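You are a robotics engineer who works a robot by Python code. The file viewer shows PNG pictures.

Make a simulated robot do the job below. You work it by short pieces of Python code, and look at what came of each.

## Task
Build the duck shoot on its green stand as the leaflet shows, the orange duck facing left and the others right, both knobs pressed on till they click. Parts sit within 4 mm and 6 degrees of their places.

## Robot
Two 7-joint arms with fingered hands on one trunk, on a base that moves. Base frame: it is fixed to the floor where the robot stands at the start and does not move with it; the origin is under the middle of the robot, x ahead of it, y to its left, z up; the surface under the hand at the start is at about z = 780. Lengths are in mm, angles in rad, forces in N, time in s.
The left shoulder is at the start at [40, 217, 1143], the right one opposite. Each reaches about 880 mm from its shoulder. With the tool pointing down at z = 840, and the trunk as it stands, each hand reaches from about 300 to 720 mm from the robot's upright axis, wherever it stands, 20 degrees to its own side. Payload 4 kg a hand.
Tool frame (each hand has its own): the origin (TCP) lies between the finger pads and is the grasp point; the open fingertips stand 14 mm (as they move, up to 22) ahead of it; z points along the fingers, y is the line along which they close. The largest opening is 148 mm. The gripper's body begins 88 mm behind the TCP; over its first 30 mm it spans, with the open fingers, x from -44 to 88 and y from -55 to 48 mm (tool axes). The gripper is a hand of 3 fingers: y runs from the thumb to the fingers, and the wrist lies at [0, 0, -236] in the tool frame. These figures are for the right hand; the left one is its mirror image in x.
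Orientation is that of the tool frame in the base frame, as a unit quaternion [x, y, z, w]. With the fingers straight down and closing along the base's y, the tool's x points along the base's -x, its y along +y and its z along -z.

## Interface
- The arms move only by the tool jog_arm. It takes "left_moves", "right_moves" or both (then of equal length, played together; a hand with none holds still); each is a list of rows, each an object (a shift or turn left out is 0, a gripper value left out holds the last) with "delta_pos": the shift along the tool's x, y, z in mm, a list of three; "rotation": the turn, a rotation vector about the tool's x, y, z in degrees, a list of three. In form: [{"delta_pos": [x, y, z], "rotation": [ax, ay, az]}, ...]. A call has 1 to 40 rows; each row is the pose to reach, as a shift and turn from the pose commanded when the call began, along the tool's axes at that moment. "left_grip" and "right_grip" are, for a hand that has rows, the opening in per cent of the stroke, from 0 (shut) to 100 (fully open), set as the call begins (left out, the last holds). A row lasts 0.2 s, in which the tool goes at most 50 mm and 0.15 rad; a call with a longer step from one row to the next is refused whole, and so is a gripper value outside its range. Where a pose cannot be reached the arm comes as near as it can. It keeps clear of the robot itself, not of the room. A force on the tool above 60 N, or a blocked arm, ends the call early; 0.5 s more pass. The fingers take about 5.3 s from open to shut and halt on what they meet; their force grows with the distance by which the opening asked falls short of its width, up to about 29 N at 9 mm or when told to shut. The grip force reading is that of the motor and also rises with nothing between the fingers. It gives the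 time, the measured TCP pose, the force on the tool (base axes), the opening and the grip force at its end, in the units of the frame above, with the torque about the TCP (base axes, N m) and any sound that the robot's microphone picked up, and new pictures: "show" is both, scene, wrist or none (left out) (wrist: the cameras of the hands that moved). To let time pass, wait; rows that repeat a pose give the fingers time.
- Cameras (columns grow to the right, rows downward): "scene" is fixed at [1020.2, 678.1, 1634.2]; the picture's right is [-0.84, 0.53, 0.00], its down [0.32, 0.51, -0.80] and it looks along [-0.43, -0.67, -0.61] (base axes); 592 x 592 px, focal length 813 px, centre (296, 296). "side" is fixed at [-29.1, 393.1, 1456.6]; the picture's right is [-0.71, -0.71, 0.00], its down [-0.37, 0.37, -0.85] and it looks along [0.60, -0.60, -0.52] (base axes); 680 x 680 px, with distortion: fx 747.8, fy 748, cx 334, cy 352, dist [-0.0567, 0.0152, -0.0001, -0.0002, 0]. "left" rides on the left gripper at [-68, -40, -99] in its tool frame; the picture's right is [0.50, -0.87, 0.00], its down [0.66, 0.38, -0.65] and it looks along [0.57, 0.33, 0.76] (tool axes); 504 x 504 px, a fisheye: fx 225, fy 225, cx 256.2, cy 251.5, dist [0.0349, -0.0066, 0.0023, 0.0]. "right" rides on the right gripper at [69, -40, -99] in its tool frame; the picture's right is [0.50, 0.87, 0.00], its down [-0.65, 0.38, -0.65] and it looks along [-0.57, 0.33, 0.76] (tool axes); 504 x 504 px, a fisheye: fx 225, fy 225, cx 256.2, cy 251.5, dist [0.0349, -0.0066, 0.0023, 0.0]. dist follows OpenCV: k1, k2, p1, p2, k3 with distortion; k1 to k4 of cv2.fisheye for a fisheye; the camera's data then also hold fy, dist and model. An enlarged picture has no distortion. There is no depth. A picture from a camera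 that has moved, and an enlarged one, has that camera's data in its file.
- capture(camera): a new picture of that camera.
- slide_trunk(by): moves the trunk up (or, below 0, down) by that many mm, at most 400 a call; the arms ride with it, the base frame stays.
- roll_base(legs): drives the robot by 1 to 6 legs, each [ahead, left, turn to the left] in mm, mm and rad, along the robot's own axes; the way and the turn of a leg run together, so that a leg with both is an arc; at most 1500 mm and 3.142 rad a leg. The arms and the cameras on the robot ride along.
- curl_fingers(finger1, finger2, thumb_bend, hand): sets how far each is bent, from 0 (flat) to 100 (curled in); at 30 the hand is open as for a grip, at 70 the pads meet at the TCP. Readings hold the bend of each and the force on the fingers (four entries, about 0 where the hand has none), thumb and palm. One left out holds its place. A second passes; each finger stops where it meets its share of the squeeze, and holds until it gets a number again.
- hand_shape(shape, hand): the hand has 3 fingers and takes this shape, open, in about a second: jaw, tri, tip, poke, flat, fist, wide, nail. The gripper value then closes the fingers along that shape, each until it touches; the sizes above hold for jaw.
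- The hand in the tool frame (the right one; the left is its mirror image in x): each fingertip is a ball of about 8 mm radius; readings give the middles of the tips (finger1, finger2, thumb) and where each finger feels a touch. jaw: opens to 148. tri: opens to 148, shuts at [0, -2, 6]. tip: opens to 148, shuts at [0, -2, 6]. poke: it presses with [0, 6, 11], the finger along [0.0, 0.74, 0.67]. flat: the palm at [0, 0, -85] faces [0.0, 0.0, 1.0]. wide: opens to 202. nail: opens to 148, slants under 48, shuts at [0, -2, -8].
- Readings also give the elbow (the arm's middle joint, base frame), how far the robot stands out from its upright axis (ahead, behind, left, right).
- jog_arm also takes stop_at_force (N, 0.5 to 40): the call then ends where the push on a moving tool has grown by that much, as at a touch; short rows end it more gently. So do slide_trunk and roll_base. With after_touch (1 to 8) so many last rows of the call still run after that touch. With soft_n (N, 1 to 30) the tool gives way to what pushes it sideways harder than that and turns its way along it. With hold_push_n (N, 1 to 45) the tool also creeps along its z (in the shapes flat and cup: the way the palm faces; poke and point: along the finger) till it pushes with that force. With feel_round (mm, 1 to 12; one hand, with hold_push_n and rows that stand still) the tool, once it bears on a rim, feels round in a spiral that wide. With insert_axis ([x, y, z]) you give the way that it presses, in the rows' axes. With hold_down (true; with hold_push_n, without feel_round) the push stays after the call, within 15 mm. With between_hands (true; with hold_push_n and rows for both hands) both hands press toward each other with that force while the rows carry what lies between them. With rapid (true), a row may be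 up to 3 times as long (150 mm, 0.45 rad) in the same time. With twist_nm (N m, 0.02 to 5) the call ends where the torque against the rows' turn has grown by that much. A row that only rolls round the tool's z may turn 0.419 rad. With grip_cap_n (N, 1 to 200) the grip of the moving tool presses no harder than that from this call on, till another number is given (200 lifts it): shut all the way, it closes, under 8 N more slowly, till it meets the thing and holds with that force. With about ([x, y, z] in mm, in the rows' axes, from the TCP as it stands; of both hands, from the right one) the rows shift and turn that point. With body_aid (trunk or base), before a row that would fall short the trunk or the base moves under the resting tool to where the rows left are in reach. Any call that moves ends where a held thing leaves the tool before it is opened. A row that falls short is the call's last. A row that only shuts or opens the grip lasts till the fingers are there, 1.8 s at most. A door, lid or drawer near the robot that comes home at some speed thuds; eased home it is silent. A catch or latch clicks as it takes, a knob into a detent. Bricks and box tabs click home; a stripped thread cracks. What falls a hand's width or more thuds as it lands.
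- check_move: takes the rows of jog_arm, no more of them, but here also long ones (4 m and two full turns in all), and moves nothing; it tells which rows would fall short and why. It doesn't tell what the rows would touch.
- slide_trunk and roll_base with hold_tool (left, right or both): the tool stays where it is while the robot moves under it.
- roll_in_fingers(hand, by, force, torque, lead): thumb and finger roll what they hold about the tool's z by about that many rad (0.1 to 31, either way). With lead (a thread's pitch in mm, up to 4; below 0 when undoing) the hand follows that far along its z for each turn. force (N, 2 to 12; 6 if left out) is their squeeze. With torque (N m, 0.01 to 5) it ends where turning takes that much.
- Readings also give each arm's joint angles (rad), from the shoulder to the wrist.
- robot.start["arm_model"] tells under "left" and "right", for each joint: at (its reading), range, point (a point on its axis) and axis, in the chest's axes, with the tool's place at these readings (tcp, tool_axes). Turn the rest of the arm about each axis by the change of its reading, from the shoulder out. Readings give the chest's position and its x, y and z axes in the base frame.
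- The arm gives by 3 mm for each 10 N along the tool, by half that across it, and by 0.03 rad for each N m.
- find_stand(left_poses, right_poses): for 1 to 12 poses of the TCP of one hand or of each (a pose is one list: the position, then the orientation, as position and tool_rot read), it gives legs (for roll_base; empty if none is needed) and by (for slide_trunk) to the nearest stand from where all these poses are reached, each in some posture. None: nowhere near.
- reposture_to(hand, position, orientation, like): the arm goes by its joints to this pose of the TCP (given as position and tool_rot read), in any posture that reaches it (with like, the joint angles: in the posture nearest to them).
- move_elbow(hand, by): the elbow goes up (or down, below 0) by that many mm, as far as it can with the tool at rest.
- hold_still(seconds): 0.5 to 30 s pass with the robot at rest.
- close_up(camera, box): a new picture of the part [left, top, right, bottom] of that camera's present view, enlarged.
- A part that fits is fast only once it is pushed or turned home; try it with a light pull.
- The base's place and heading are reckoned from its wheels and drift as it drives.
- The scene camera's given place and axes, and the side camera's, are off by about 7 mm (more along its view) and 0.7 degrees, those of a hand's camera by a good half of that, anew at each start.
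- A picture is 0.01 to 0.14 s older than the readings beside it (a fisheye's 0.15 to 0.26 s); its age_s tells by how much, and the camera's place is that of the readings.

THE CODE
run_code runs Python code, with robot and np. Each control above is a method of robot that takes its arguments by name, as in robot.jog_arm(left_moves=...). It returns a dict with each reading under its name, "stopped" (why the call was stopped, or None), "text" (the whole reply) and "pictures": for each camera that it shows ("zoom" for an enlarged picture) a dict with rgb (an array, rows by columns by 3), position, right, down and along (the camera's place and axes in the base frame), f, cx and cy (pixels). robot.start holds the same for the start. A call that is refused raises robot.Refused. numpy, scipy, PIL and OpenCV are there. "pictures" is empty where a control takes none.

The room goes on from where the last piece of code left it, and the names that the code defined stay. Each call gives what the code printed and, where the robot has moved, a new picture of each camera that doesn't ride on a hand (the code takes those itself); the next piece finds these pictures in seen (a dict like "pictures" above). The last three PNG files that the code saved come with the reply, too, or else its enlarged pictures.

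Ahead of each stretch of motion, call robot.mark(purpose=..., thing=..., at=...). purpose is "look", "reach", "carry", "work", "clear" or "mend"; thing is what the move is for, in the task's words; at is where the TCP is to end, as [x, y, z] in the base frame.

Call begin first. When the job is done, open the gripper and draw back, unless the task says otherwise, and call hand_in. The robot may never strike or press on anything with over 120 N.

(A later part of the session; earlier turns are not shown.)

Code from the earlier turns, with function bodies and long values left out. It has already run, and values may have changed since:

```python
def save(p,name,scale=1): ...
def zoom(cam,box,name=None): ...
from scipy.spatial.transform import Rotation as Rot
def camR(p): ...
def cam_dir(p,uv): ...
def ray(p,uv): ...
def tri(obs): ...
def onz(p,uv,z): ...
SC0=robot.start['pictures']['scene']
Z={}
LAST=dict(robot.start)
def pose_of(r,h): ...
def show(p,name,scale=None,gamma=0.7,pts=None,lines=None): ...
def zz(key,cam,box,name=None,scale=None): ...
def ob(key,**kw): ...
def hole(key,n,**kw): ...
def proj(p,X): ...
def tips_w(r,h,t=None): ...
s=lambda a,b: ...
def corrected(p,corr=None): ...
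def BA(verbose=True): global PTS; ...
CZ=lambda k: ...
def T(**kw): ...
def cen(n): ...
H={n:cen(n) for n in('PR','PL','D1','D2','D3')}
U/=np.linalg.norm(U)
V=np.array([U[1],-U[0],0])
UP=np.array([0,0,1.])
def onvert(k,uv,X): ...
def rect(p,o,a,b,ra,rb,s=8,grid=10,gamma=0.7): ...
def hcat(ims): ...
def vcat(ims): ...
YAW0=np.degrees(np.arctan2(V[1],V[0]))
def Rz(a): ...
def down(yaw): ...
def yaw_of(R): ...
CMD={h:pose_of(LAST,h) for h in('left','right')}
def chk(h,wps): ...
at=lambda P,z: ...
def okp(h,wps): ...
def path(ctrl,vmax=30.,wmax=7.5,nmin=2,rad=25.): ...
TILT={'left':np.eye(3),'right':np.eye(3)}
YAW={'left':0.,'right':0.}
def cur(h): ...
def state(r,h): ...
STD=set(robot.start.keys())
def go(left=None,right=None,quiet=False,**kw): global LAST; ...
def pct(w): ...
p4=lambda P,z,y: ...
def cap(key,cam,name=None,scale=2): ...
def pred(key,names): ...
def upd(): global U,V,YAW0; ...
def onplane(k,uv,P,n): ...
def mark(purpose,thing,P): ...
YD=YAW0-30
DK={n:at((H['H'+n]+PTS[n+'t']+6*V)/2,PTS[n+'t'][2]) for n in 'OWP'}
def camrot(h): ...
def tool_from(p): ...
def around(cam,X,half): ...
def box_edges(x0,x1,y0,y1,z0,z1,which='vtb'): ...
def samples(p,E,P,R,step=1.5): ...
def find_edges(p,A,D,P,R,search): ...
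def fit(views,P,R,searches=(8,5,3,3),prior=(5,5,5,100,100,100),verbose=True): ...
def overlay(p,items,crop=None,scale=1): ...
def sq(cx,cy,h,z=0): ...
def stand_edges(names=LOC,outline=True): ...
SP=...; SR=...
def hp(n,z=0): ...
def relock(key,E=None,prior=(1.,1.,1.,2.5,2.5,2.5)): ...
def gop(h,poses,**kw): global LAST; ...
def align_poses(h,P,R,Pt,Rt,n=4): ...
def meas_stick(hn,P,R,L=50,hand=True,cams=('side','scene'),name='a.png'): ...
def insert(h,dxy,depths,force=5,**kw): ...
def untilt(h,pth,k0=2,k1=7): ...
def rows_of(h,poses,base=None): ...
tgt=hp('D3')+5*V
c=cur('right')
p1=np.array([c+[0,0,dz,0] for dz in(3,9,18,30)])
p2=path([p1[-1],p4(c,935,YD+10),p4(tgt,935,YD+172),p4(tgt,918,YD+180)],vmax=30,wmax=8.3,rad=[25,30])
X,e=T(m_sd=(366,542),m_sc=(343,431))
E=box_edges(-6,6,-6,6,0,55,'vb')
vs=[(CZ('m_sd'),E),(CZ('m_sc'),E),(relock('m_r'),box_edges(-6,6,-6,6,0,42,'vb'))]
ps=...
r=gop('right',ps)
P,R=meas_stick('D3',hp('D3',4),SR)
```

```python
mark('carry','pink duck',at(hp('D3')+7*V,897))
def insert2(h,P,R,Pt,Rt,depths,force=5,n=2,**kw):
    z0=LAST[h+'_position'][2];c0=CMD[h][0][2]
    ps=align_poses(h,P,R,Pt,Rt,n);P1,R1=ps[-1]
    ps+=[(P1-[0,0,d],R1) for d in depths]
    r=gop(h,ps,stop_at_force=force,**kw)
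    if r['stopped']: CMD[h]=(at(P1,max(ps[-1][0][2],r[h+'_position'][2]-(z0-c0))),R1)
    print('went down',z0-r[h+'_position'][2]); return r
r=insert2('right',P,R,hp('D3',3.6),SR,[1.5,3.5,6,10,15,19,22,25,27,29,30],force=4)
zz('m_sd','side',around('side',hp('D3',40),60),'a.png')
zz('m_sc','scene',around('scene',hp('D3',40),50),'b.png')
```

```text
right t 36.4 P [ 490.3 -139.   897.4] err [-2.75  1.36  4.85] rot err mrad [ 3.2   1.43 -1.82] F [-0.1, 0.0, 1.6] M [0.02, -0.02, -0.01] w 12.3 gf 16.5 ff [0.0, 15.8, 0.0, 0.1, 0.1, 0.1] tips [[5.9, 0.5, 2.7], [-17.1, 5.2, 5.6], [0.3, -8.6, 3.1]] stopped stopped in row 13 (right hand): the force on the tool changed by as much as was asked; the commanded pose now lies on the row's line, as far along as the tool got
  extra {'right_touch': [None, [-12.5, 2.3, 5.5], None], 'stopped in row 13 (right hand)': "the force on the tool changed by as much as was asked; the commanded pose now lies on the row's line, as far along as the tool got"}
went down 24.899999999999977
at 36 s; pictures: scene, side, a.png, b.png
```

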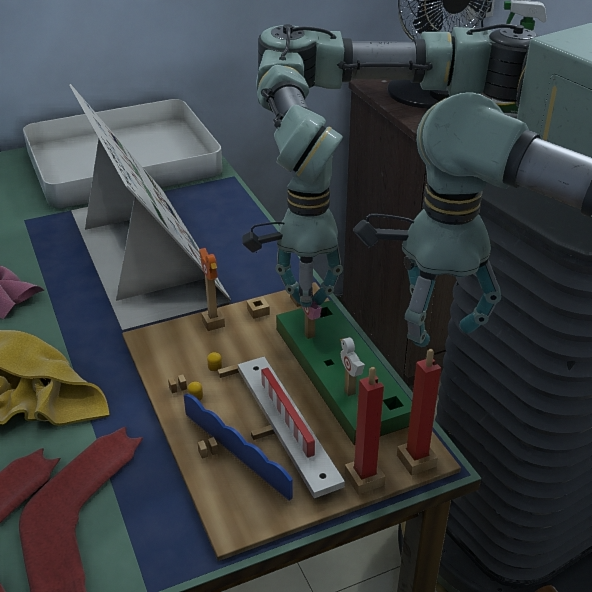

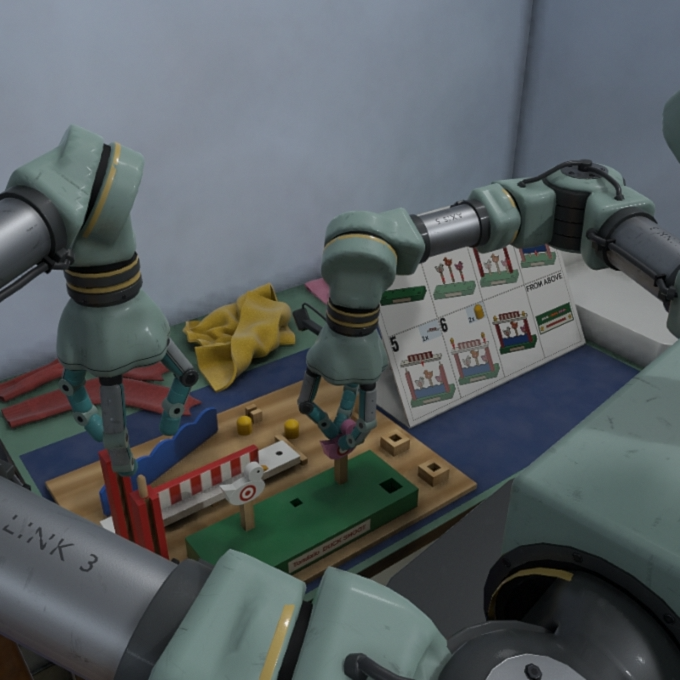

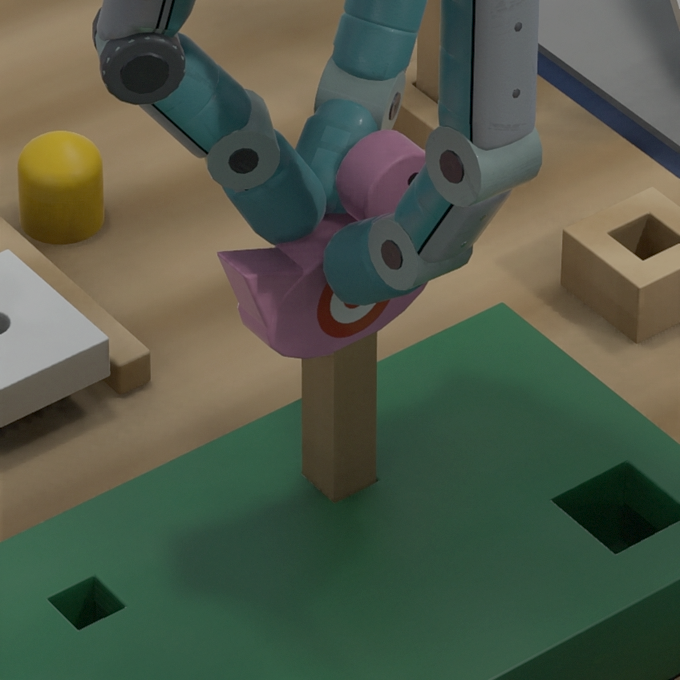

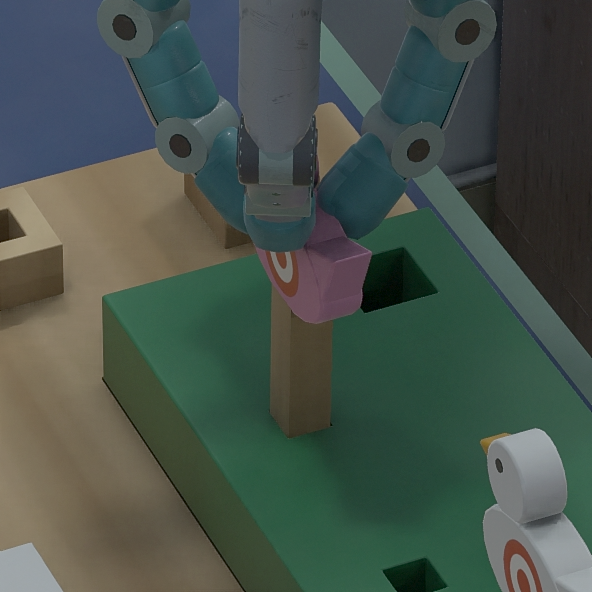

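```python
P2,R2=Z['r2']['tool'];az_=np.radians(210-38.2);e=np.array([np.cos(az_),np.sin(az_),0]);n=np.cross(UP,e)
if n@(SC0['position']-P2)<0:n=-n
cb=[]
for uv in[(521,55),(564,89),(518,150),(481,130)]:
    for w in(13,-13):
        X=onplane('sc_rh2',uv,P2+w*n,n)-P2;print(uv,w,round(X@e),round(X[2]))
print(T(sc_rh2=(562,90),sd_rh2=(503,383))[0]-P2, (T(sc_rh2=(562,90),sd_rh2=(503,383))[0]-P2)@np.c_[e,n,UP])
print((T(sc_rh2=(519,148),sd_rh2=(466,408))[0]-P2)@np.c_[e,n,UP],(T(sc_rh2=(519,148),sd_rh2=(500,427))[0]-P2)@np.c_[e,n,UP])
TL=T(sc_leaf=(213,255),sd_leaf=(54,162))[0];TR=T(sc_leaf=(89,32),sd_leaf=(525,29))[0];BL=T(sc_leaf=(439,505),sd_leaf=(197,648))[0]
nl=np.cross(TR-TL,BL-TL);nl/=np.linalg.norm(nl);nl*=np.sign(nl[2]);print(nl)
gO=at(DK['O']-4.4*V,905)
a_=np.radians(210+YAW0+90);e=np.array([np.cos(a_),np.sin(a_),0]);n=np.cross(UP,e)
for r_,z_ in((92,88),(115,112),(95,132)):
    for w in(15,-15): print(r_,z_,w,round((gO+r_*e+w*n+z_*UP-TL)@nl,1))
```

```text
(521, 55) 13 84 135
(521, 55) -13 96 121
(564, 89) 13 98 121
(564, 89) -13 111 107
(518, 150) 13 83 104
(518, 150) -13 95 89
(481, 130) 13 70 113
(481, 130) -13 82 99
[-95.15  26.27 120.25] [ 97.93  12.43 120.25]
[ 83.51  11.88 104.77] [88.39  1.86 98.26]
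[-0.86  0.13  0.5 ]
92 88 15 13.3
92 88 -15 35.9
115 112 15 15.3
115 112 -15 37.8
95 132 15 34.0
95 132 -15 56.5
at 36 s; pictures: none, as the robot has not moved
```

```python
c=cur('right');YS=YAW0+90
mark('clear','pink duck',at(c,950))
r=go(right=[c],right_grip=pct(42))
gO=at(DK['O']-4.4*V,904)
mark('reach','orange duck',gO)
r=gop('right',untilt('right',path([c,p4(c,930,c[3]),p4(c,975,c[3]-15),p4((c[:3]+2*gO)/3,975,YS),p4(gO,975,YS),p4(gO,904,YS)],vmax=30,rad=25)))
zz('r8','right',[170,150,340,320],'a.png')
zz('m_sd','side',around('side',DK['O'],60),'b.png')
zz('m_sc','scene',around('scene',DK['O'],50),'c.png')
print(tool_from(Z['r8'])[0],pred('r8',PTS))
```

```text
right t 37.4 P [ 490.1 -139.1  896.9] err [-2.95  1.26  0.27] rot err mrad [ 3.2   1.43 -1.82] F [0.7, 0.3, 0.9] M [-0.01, -0.01, 0.02] w 42.5 gf 0.0 ff [0.0, 0.0, 0.0, 0.0, 0.0, 0.0] tips [[25.7, 14.4, 5.7], [-25.9, 14.8, 5.9], [0.2, -29.7, 6.5]] stopped None
  extra {'left_mean force': [0.06, 0.11, 0.07], 'right_mean force': [0.38, 0.07, 0.6], "right joints allow a turn about the tool's z of": [3.665, -2.793]}
right t 41.1 P [ 580.6 -277.4  905.5] err [0.35 0.74 1.5 ] rot err mrad [ 3.93 -4.53  5.82] F [-0.2, 1.0, 0.5] M [0.03, -0.03, -0.01] w 42.2 gf 0.0 ff [0.1, 0.1, 0.1, 0.0, 0.1, 0.0] tips [[25.2, 14.7, 5.7], [-25.9, 14.8, 5.9], [0.2, -29.7, 6.5]] stopped None
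[ 580.11 -277.11  905.62] {'PR_FR': (496, 418), 'PR_BR': (461, 402), 'PR_FL': (463, 443), 'PR_BL': (428, 429), 'D3_FR': (345, 441), 'D3_BR': (324, 432), 'D3_FL': (331, 454), 'D3_BL': (310, 446), 'D2_BR': (252, 501), 'S_BR': (370, 333), 'HO_BR': (230, 34), 'HO_BL': (185, 112), 'HO_FL': (262, 155), 'HO_FR': (311, 86), 'HW_BR': (430, 156), 'HW_BL': (377, 219), 'HW_FL': (437, 251), 'HW_FR': (492, 194), 'Ot': (263, 284), 'Oe': (219, 421), 'Wt': (499, 327), 'RF_BR': (83, 352), 'RF_FR': (173, 385), 'RH_R': (113, 394)}
at 41 s; pictures: scene, side, a.png, b.png, c.png
```

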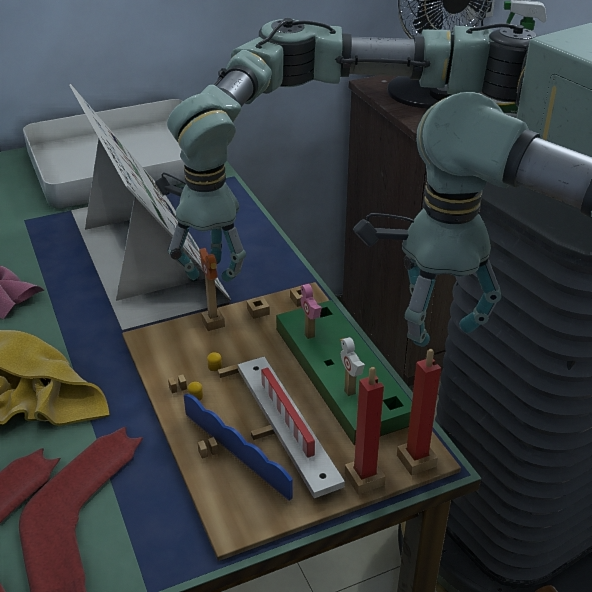

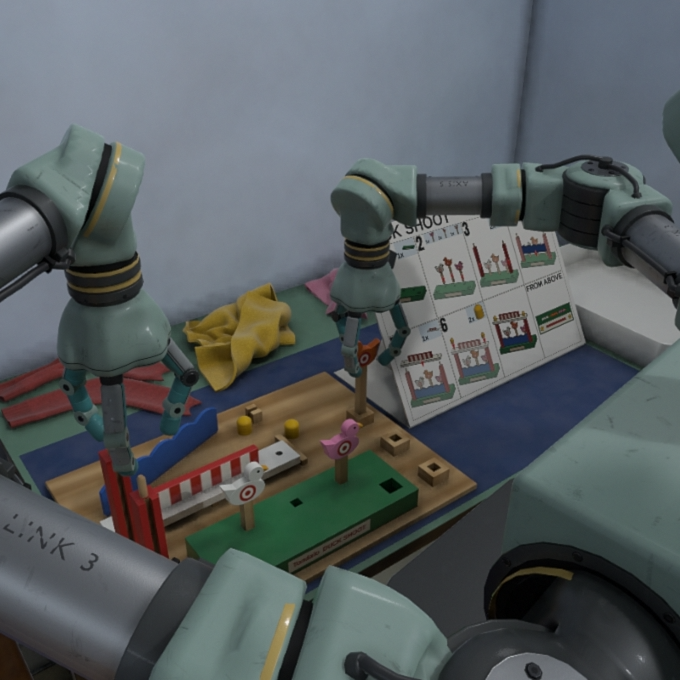

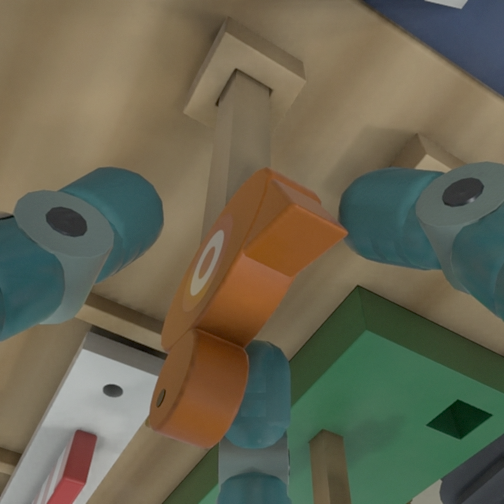

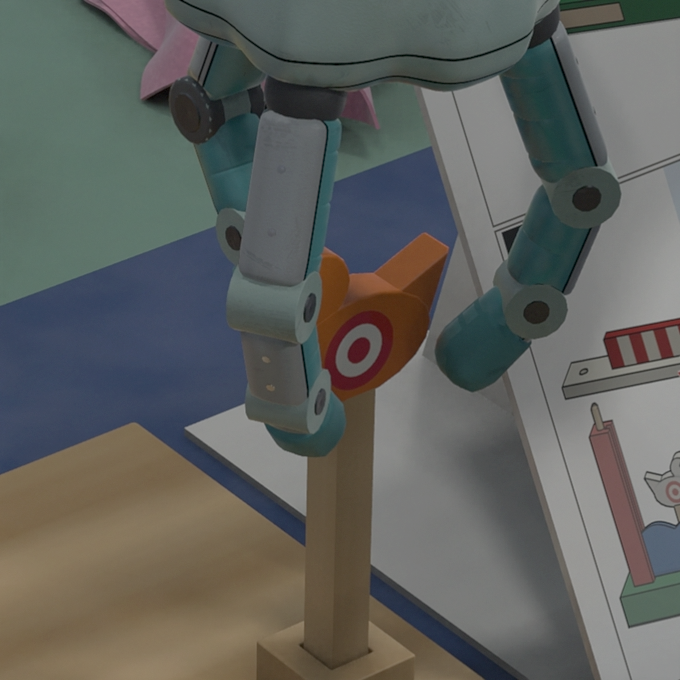

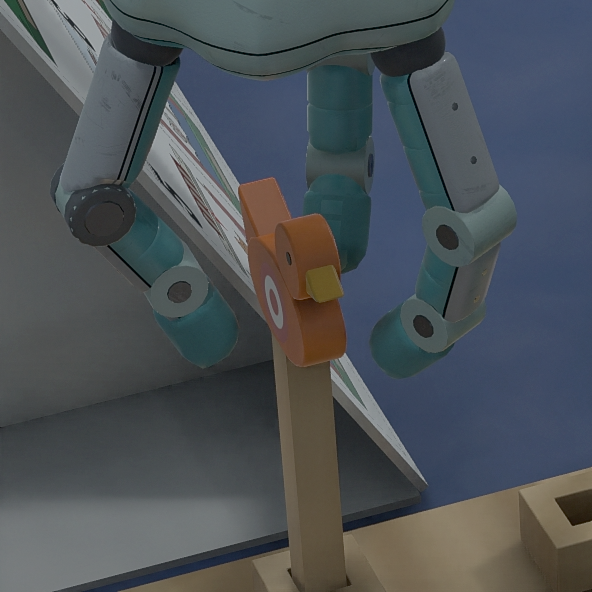

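```python
r=go(right=[cur('right')],right_grip=pct(12.3),grip_cap_n=16)
zz('r9','right',[170,150,340,320],'a.png')
zz('m_sd','side',around('side',DK['O']-[0,0,30],60),'b.png')
zz('m_sc','scene',around('scene',DK['O']-[0,0,30],50),'c.png')
E=box_edges(-6,6,-6,6,20,85,'v')
P,R=fit([(CZ('m_sd'),E),(CZ('m_sc'),E)],at(H['HO'],792.5),SR,prior=(5,5,.01,100,100,100));print(SR.T@(P-H['HO']),Rot.from_matrix(SR.T@R).as_rotvec(degrees=True))
```

```text
right t 42.4 P [ 580.5 -276.9  905.3] err [0.25 1.24 1.3 ] rot err mrad [ 2.42 -5.84  5.82] F [0.5, 0.4, -0.1] M [-0.03, -0.07, 0.01] w 17.6 gf 15.2 ff [10.4, 10.1, 0.0, 0.0, 16.1, 0.1] tips [[6.0, 7.3, 2.0], [-7.4, 6.9, 1.5], [0.4, -14.6, 4.7]] stopped None
  extra {'left_mean force': [-0.14, -0.07, 0.04], 'right_mean force': [0.25, 0.09, -0.2], 'right_touch': [[5.3, 3.2, 2.6], [-5.1, 3.0, 1.9], [-0.3, -11.2, 5.0]], "right joints allow a turn about the tool's z of": [3.142, -3.316]}
fit n [87, 90] med res 0.01 dx [-0.8  -0.38  0.   -4.25  5.62  8.8 ]
[ -0.74  -0.49 -15.23] [-0.29  0.28  0.5 ]
at 42 s; pictures: scene, side, a.png, b.png, c.png
```

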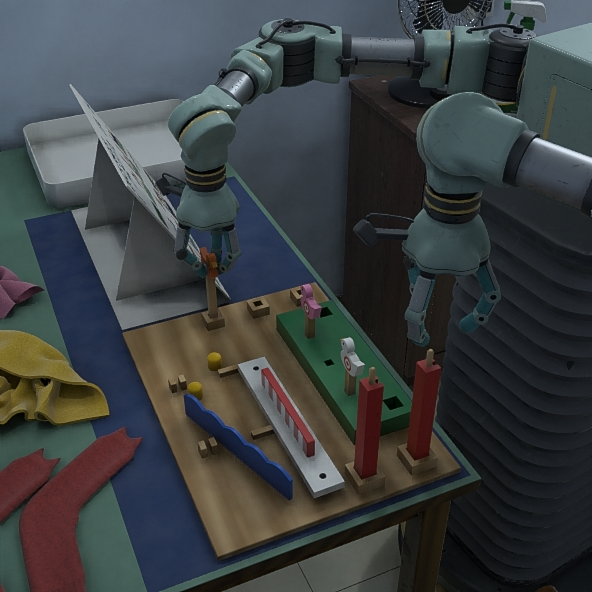

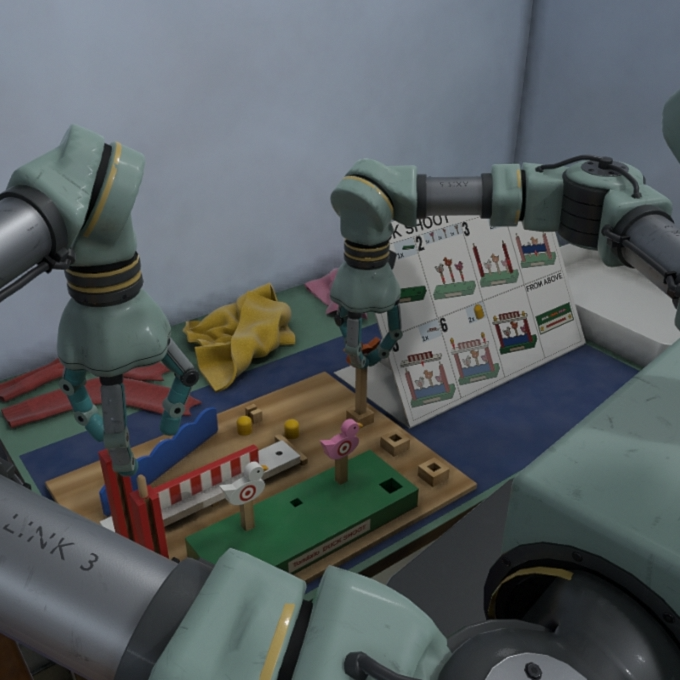

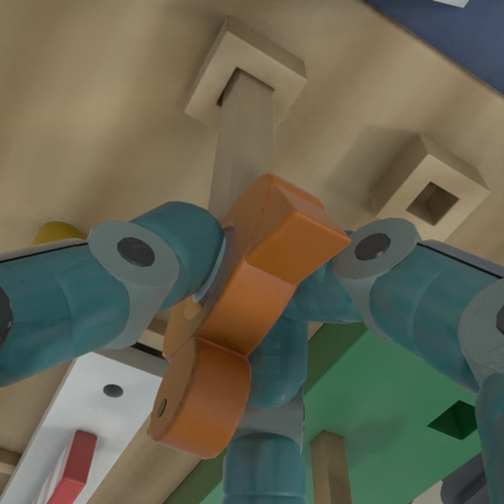

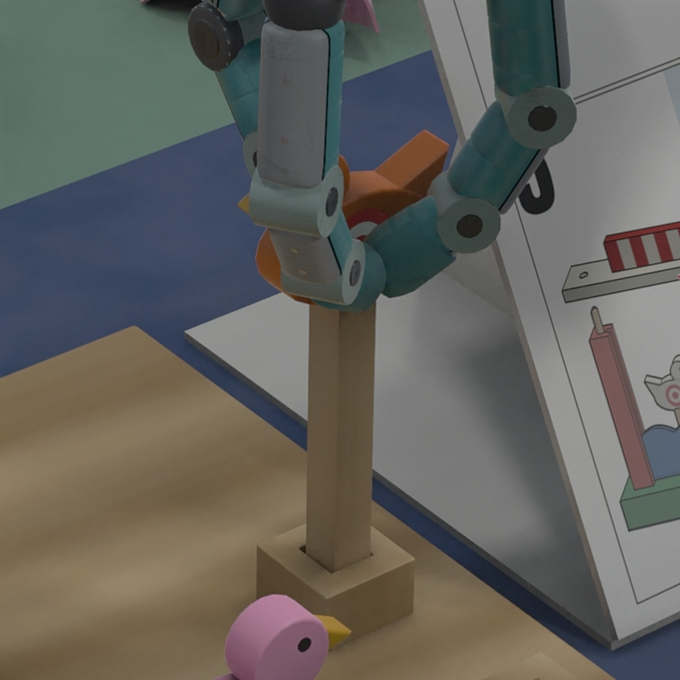

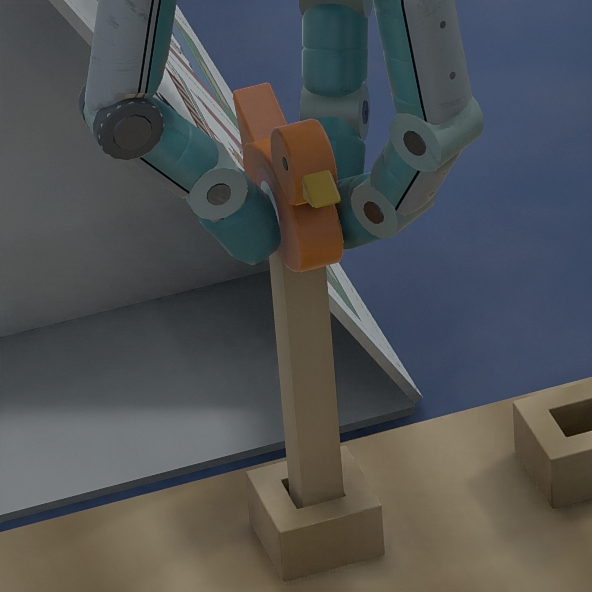

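```python
mark('carry','orange duck',at(hp('D2')-4*V,910))
c=cur('right')
r=go(right=[c+[0,0,dz,0] for dz in(3,7,12,17,22,27)],stop_at_force=5)
zz('m_sd','side',around('side',DK['O']-[0,0,15],60),'b.png')
zz('m_sc','scene',around('scene',DK['O']-[0,0,15],50),'c.png')
```

```text
right t 44.2 P [ 578.3 -277.9  932.3] err [-1.95  0.24  1.3 ] rot err mrad [ 3.93 -4.53  5.82] F [0.0, -0.3, -0.5] M [0.0, 0.0, 0.03] w 17.1 gf 15.6 ff [11.1, 10.7, 0.0, 0.0, 19.4, 0.1] tips [[7.7, 5.2, 2.9], [-7.6, 6.2, 2.5], [0.2, -16.2, 4.8]] stopped None
  extra {'right_touch': [[6.4, 1.0, 4.8], [-6.0, 1.1, 3.8], [-0.6, -11.4, 5.1]], "right joints allow a turn about the tool's z of": [3.142, -3.316]}
at 44 s; pictures: scene, side, b.png, c.png
```

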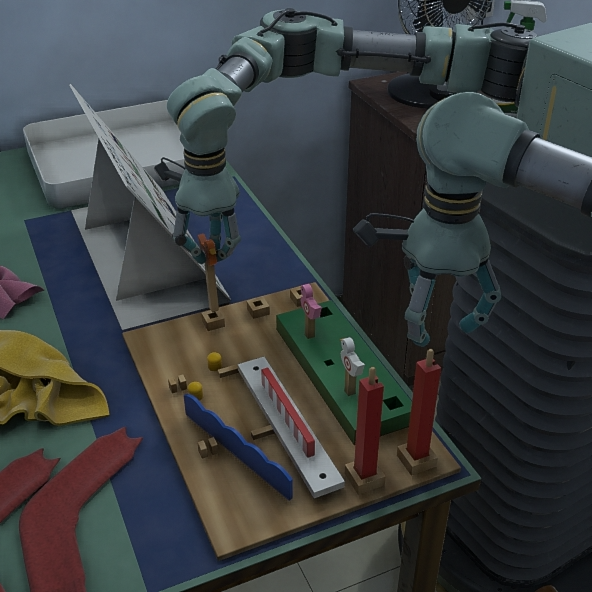

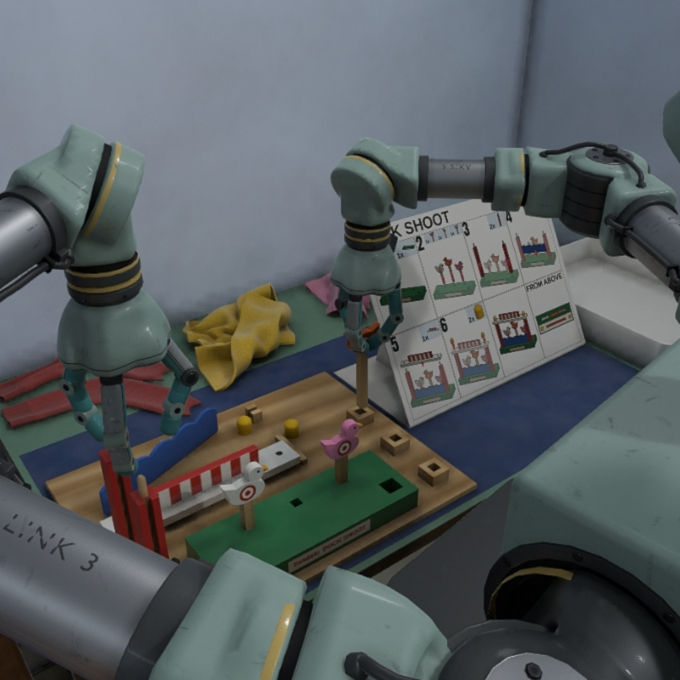

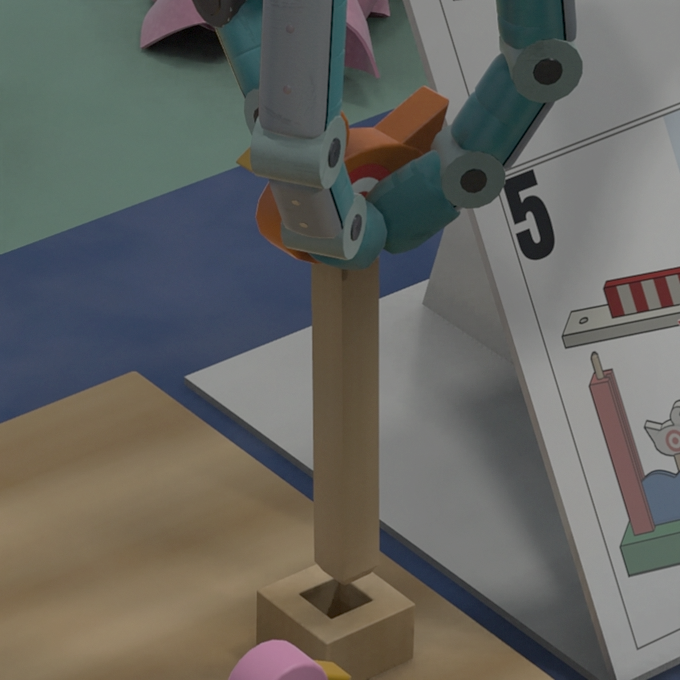

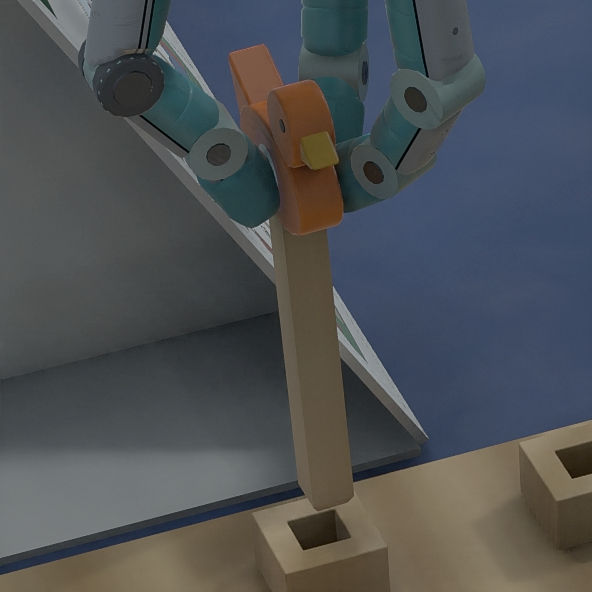

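```python
X,e=T(m_sd=(340,582),m_sc=(353,497))
E=box_edges(-6,6,-6,6,0,85,'vb')
P,R=fit([(CZ('m_sd'),E),(CZ('m_sc'),E)],X+6*V-6*U,SR@Rot.from_rotvec([0,2,0],degrees=True).as_matrix(),searches=(12,8,5,3,3))
print(P,Rot.from_matrix(SR.T@R).as_rotvec(degrees=True))
def carry_poses(h,P,R,via,Pt,Rt,dyaw=0,**kw):
    """the held part's point P goes through via ([x,y,z,share of the turn]) to Pt"""
    pth=path([[*P,0]]+[[*v[:3],v[3]*dyaw] for v in via]+[[*Pt,dyaw]],**kw)
    rv=Rot.from_matrix(Rz(-dyaw)@Rt@R.T).as_rotvec();assert np.linalg.norm(rv)<0.25
    out=[]
    for i,q in enumerate(pth):
        dR=Rz(q[3])@Rot.from_rotvec(rv*np.clip((i-1)/max(len(pth)*0.7-1,1),0,1)).as_matrix()
        out.append((q[:3]+dR@(CMD[h][0]-P),dR@CMD[h][1]))
    return out
ps=carry_poses('right',P,R,[p4(P,855,0),p4(hp('D2')+50*V-15*U,855,0),p4(hp('D2'),850,0)],hp('D2',9),SR,vmax=28,rad=[25,40,20])
r=gop('right',ps)
P,R=meas_stick('D2',hp('D2',9),SR,L=80,hand=False)
```

```text
fit n [94, 106] med res 0.02 dx [ -0.52  -0.52  -1.56 -13.62  -3.51  18.28]
[ 580.98 -279.07  818.55] [-0.76  1.69  1.03]
right t 48.0 P [490.1 -67.2 941.7] err [-1.34  1.66  0.46] rot err mrad [4.59 3.1  5.52] F [-0.4, -0.3, 0.7] M [-0.03, 0.0, -0.01] w 17.6 gf 15.5 ff [11.2, 10.3, 0.0, 0.1, 19.8, 0.0] tips [[7.7, 5.2, 2.9], [-7.6, 6.2, 2.5], [0.2, -16.2, 4.8]] stopped None
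  extra {'right_touch': [[6.0, 1.3, 4.0], [-6.2, 1.0, 3.9], [-0.8, -12.5, 5.1]]}
fit n [105, 106] med res 0.25 dx [-0.06  0.56  0.95  7.35 -5.79 -4.87]
stick in stand frame [-0.14  0.55  9.95] rot deg [ 0.46 -0.27 -0.28]
at 48 s; pictures: scene, side, a.png
```

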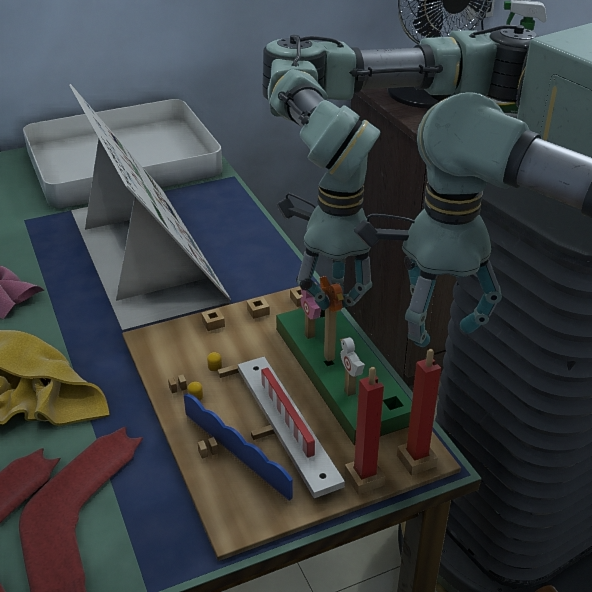

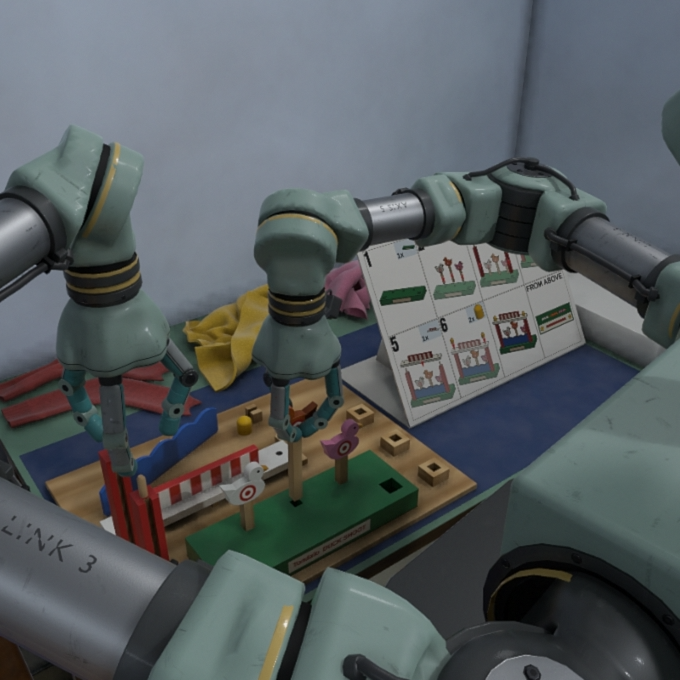

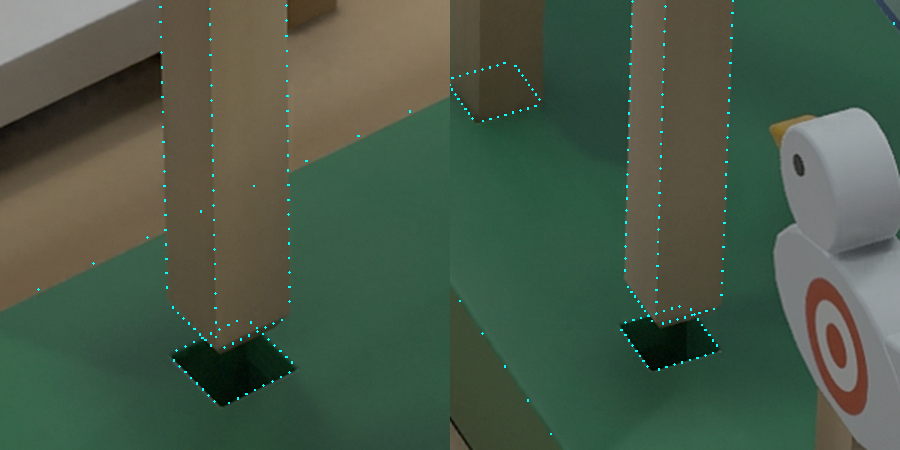

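```python
r=insert2('right',P,R,hp('D2',4.5),SR,[2,4,7,11,15,19,23,26,28,30,31],force=4)
zz('m_sd','side',around('side',hp('D2',60),80),'a.png')
zz('m_sc','scene',around('scene',hp('D2',60),70),'b.png')
# posts in their holders
POST=lambda z0,which='vt':box_edges(-11,11,-11,11,z0,0,which)
def post_top(n): return np.mean([PTS[n+'_BL'],PTS[n+'_FR']],axis=0)
zz('m_po','scene',[345,345,455,475]);
PA,RA=fit([(CZ('m_po'),POST(-140)),(CZ('l_po1'),POST(-140,'t')),(CZ('r_po'),POST(-140))],post_top('A'),SR)
PB,RB=fit([(CZ('m_po'),POST(-140)),(CZ('l_po2'),POST(-140))],post_top('Q'),SR)
for P_,R_ in((PA,RA),(PB,RB)): print(P_,Rot.from_matrix(SR.T@R_).as_rotvec(degrees=True))
print(PTS['A_tip'],PTS['Q_tip'])
cap('l3','left','c.png')
```

```text
right t 51.2 P [491.  -68.  909.2] err [-1.14  0.62  4.4 ] rot err mrad [2.42 2.34 0.5 ] F [0.3, 0.0, 0.4] M [0.03, 0.0, -0.02] w 17.7 gf 16.2 ff [11.3, 10.6, 0.1, 0.1, 20.2, 0.0] tips [[7.7, 5.2, 2.9], [-7.6, 6.2, 2.5], [0.2, -16.2, 4.8]] stopped stopped in row 13 (right hand): the force on the tool changed by as much as was asked; the commanded pose now lies on the row's line, as far along as the tool got
  extra {'right_touch': [[6.3, 1.2, 4.9], [-6.4, 1.2, 3.9], [0.6, -12.2, 5.0]], 'stopped in row 13 (right hand)': "the force on the tool changed by as much as was asked; the commanded pose now lies on the row's line, as far along as the tool got"}
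went down 32.5
fit n [139, 52, 145] med res 0.25 dx [ 0.03  0.19  0.19 -3.9   3.77 -2.47]
fit n [138, 109] med res 0.27 dx [-0.07  0.06  0.13 -1.68  1.37  0.87]
[566.91 122.92 964.98] [-0.25  0.18 -0.14]
[487.97 134.3  965.01] [-0.11  0.06  0.05]
[567.21 122.74 989.01] [488.08 134.37 988.79]
at 51 s; pictures: scene, side, a.png, b.png, c.png
```

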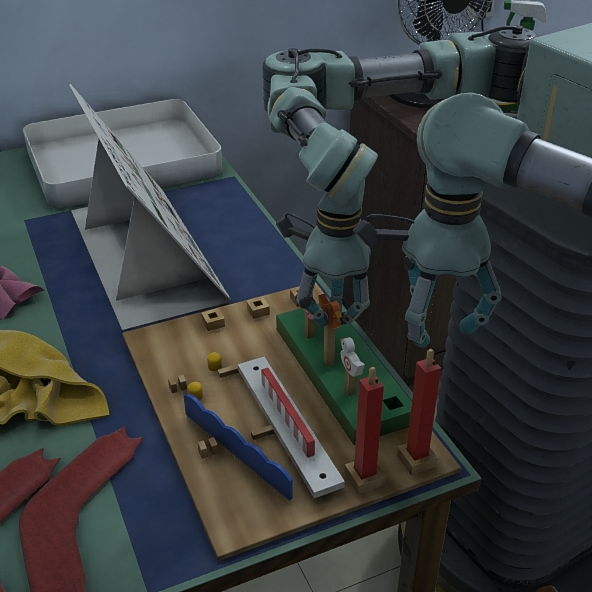

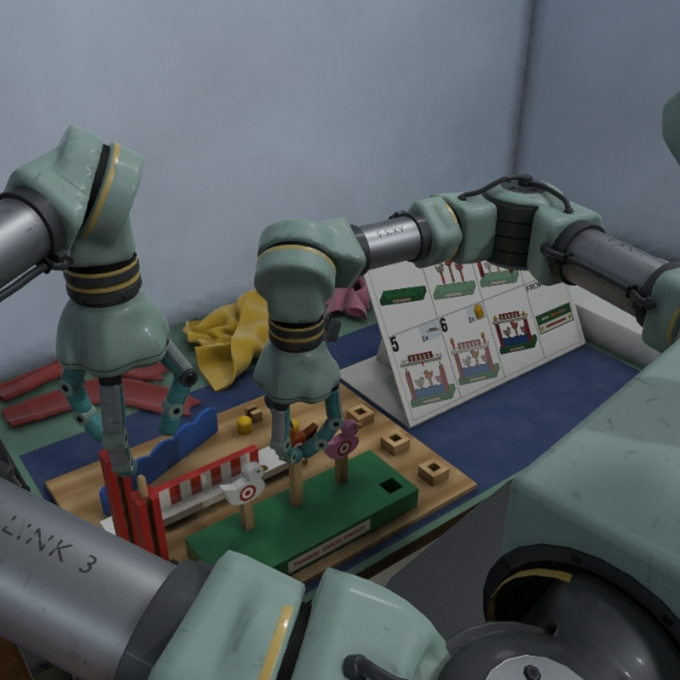

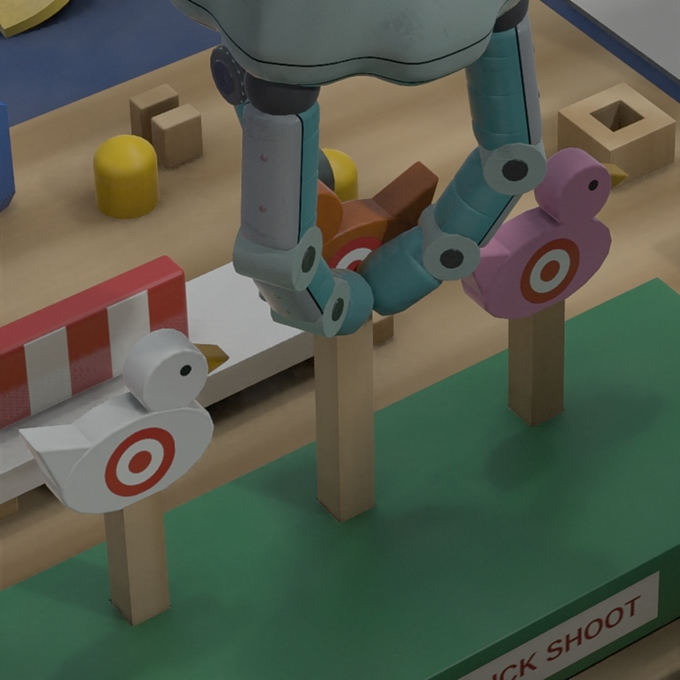

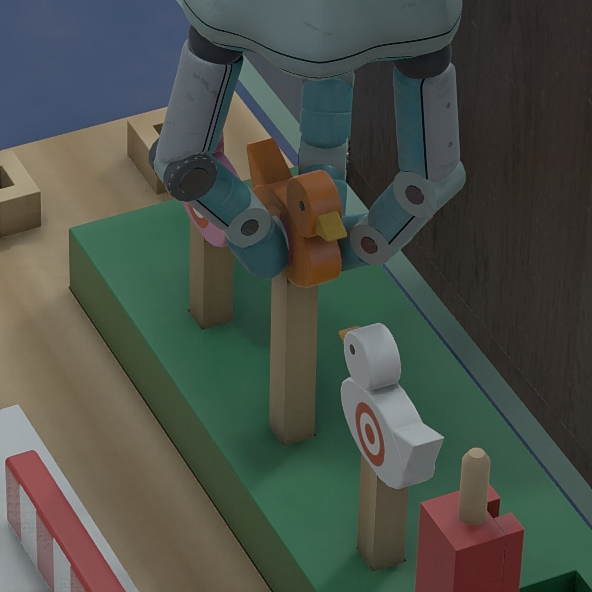

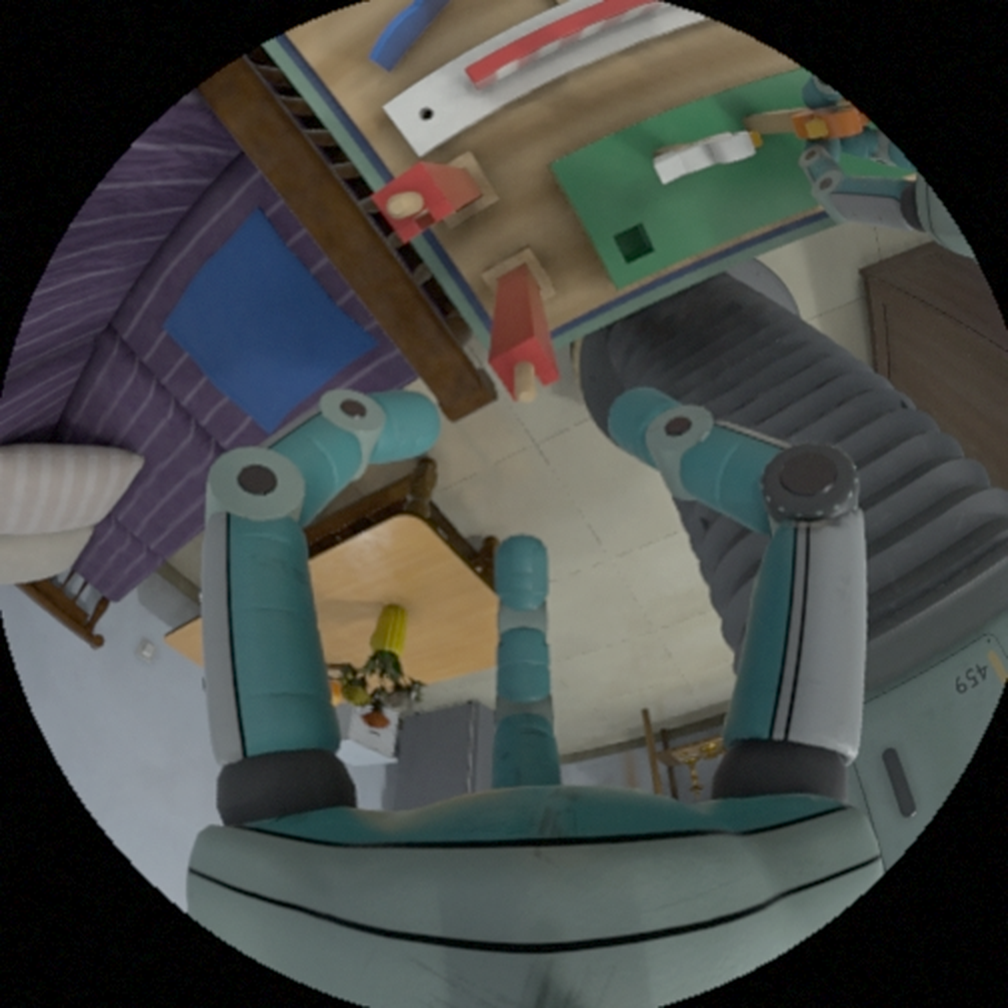

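```python
def gob(left=None,right=None,**kw):
    global LAST
    n=max(len(p) for p in(left,right) if p is not None);args={}
    for h,p in(('left',left),('right',right)):
        if p is not None: args[h+'_moves']=rows_of(h,list(p)+[p[-1]]*(n-len(p)))
    r=robot.jog_arm(**args,**kw);LAST=r
    for h,p in(('left',left),('right',right)):
        if p is not None:
            CMD[h]=(np.array(p[-1][0],float),p[-1][1]);TILT[h]=CMD[h][1]@down(YAW[h]).T;state(r,h)
    ex={k:v for k,v in r.items() if k not in STD and 'allow' not in k}
    if ex: print('  extra',ex)
    return r
PARK=np.array([420,-410,1040.])
t=okp('right',[(at(cur('right'),990),YS),(PARK,20)]);print(t);assert 'short' not in t
c=cur('right')
mark('clear','orange duck',PARK)
r=go(right=[c],right_grip=pct(40))
r=gob(right=untilt('right',path([c,p4(c,995,c[3]),[*PARK,20]],vmax=35,rad=35)))
gB=at(PB+3*U,950)
print(okp('left',[(gB,YAW0),(at(gB,1000),YAW0),(at(hp('PR'),1000),YAW0-90),(at(hp('PR'),955),YAW0-90),(at(hp('PR'),1030),YAW0-90),(at(PA,1030),YAW0-90),(at(PA,950),YAW0-90),(at(hp('PL'),1000),YAW0),(at(hp('PL'),955),YAW0)]))
mark('reach','post',gB)
r=go(left=path([cur('left'),p4(gB+[1,-0.3,0],1000,YAW0),p4(gB+[1,-0.3,0],949,YAW0)],vmax=22))
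zz('l4','left',[180,110,340,270],'a.png');print(tool_from(Z['l4'])[0],gB)
zz('m_sd','side',around('side',hp('D2',60),90),'b.png')
zz('m_sc','scene',around('scene',PB,55),'c.png')
```

```text
every row is in reach
right t 52.8 P [490.9 -68.1 908.9] err [-1.24  0.52  0.16] rot err mrad [3.94 3.64 0.52] F [-0.1, 0.9, 0.3] M [-0.01, -0.03, 0.04] w 40.1 gf 0.1 ff [0.0, 0.0, 0.0, 0.0, 0.1, 0.1] tips [[23.9, 14.1, 6.6], [-23.7, 14.0, 6.5], [-0.1, -27.6, 6.5]] stopped None
  extra {'left_mean force': [-0.24, -0.16, 0.08], 'right_mean force': [-0.1, -0.03, 0.64], "right joints allow a turn about the tool's z of": [2.443, -4.014]}
right t 57.3 P [ 419.7 -408.5 1041.2] err [-0.3  1.5  1.2] rot err mrad [ 2.32 -1.62  4.91] F [-0.3, -0.1, -0.2] M [0.0, 0.01, -0.01] w 40.5 gf 0.0 ff [0.0, 0.0, 0.0, 0.1, 0.1, 0.0] tips [[23.9, 14.1, 6.6], [-23.7, 14.0, 6.5], [-0.1, -27.6, 6.5]] stopped None
every row is in reach
left t 59.4 P [489.3 136.9 951.3] err [-0.1  -0.07  2.3 ] rot err mrad [ 0.    0.   -1.08] F [0.7, -0.9, 0.1] M [0.01, -0.02, 0.02] w 56.2 gf 0.0 ff [0.1, 0.0, 0.0, 0.0, 0.0, 0.0] tips [[-30.0, 17.3, 6.7], [30.0, 18.2, 5.3], [-0.3, -36.2, 5.4]] stopped None
  extra {"left joints allow a turn about the tool's z of": [1.92, -4.538]}
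[488.61 136.33 950.34] [488.4  137.27 950.  ]
at 59 s; pictures: scene, side, a.png, b.png, c.png
```

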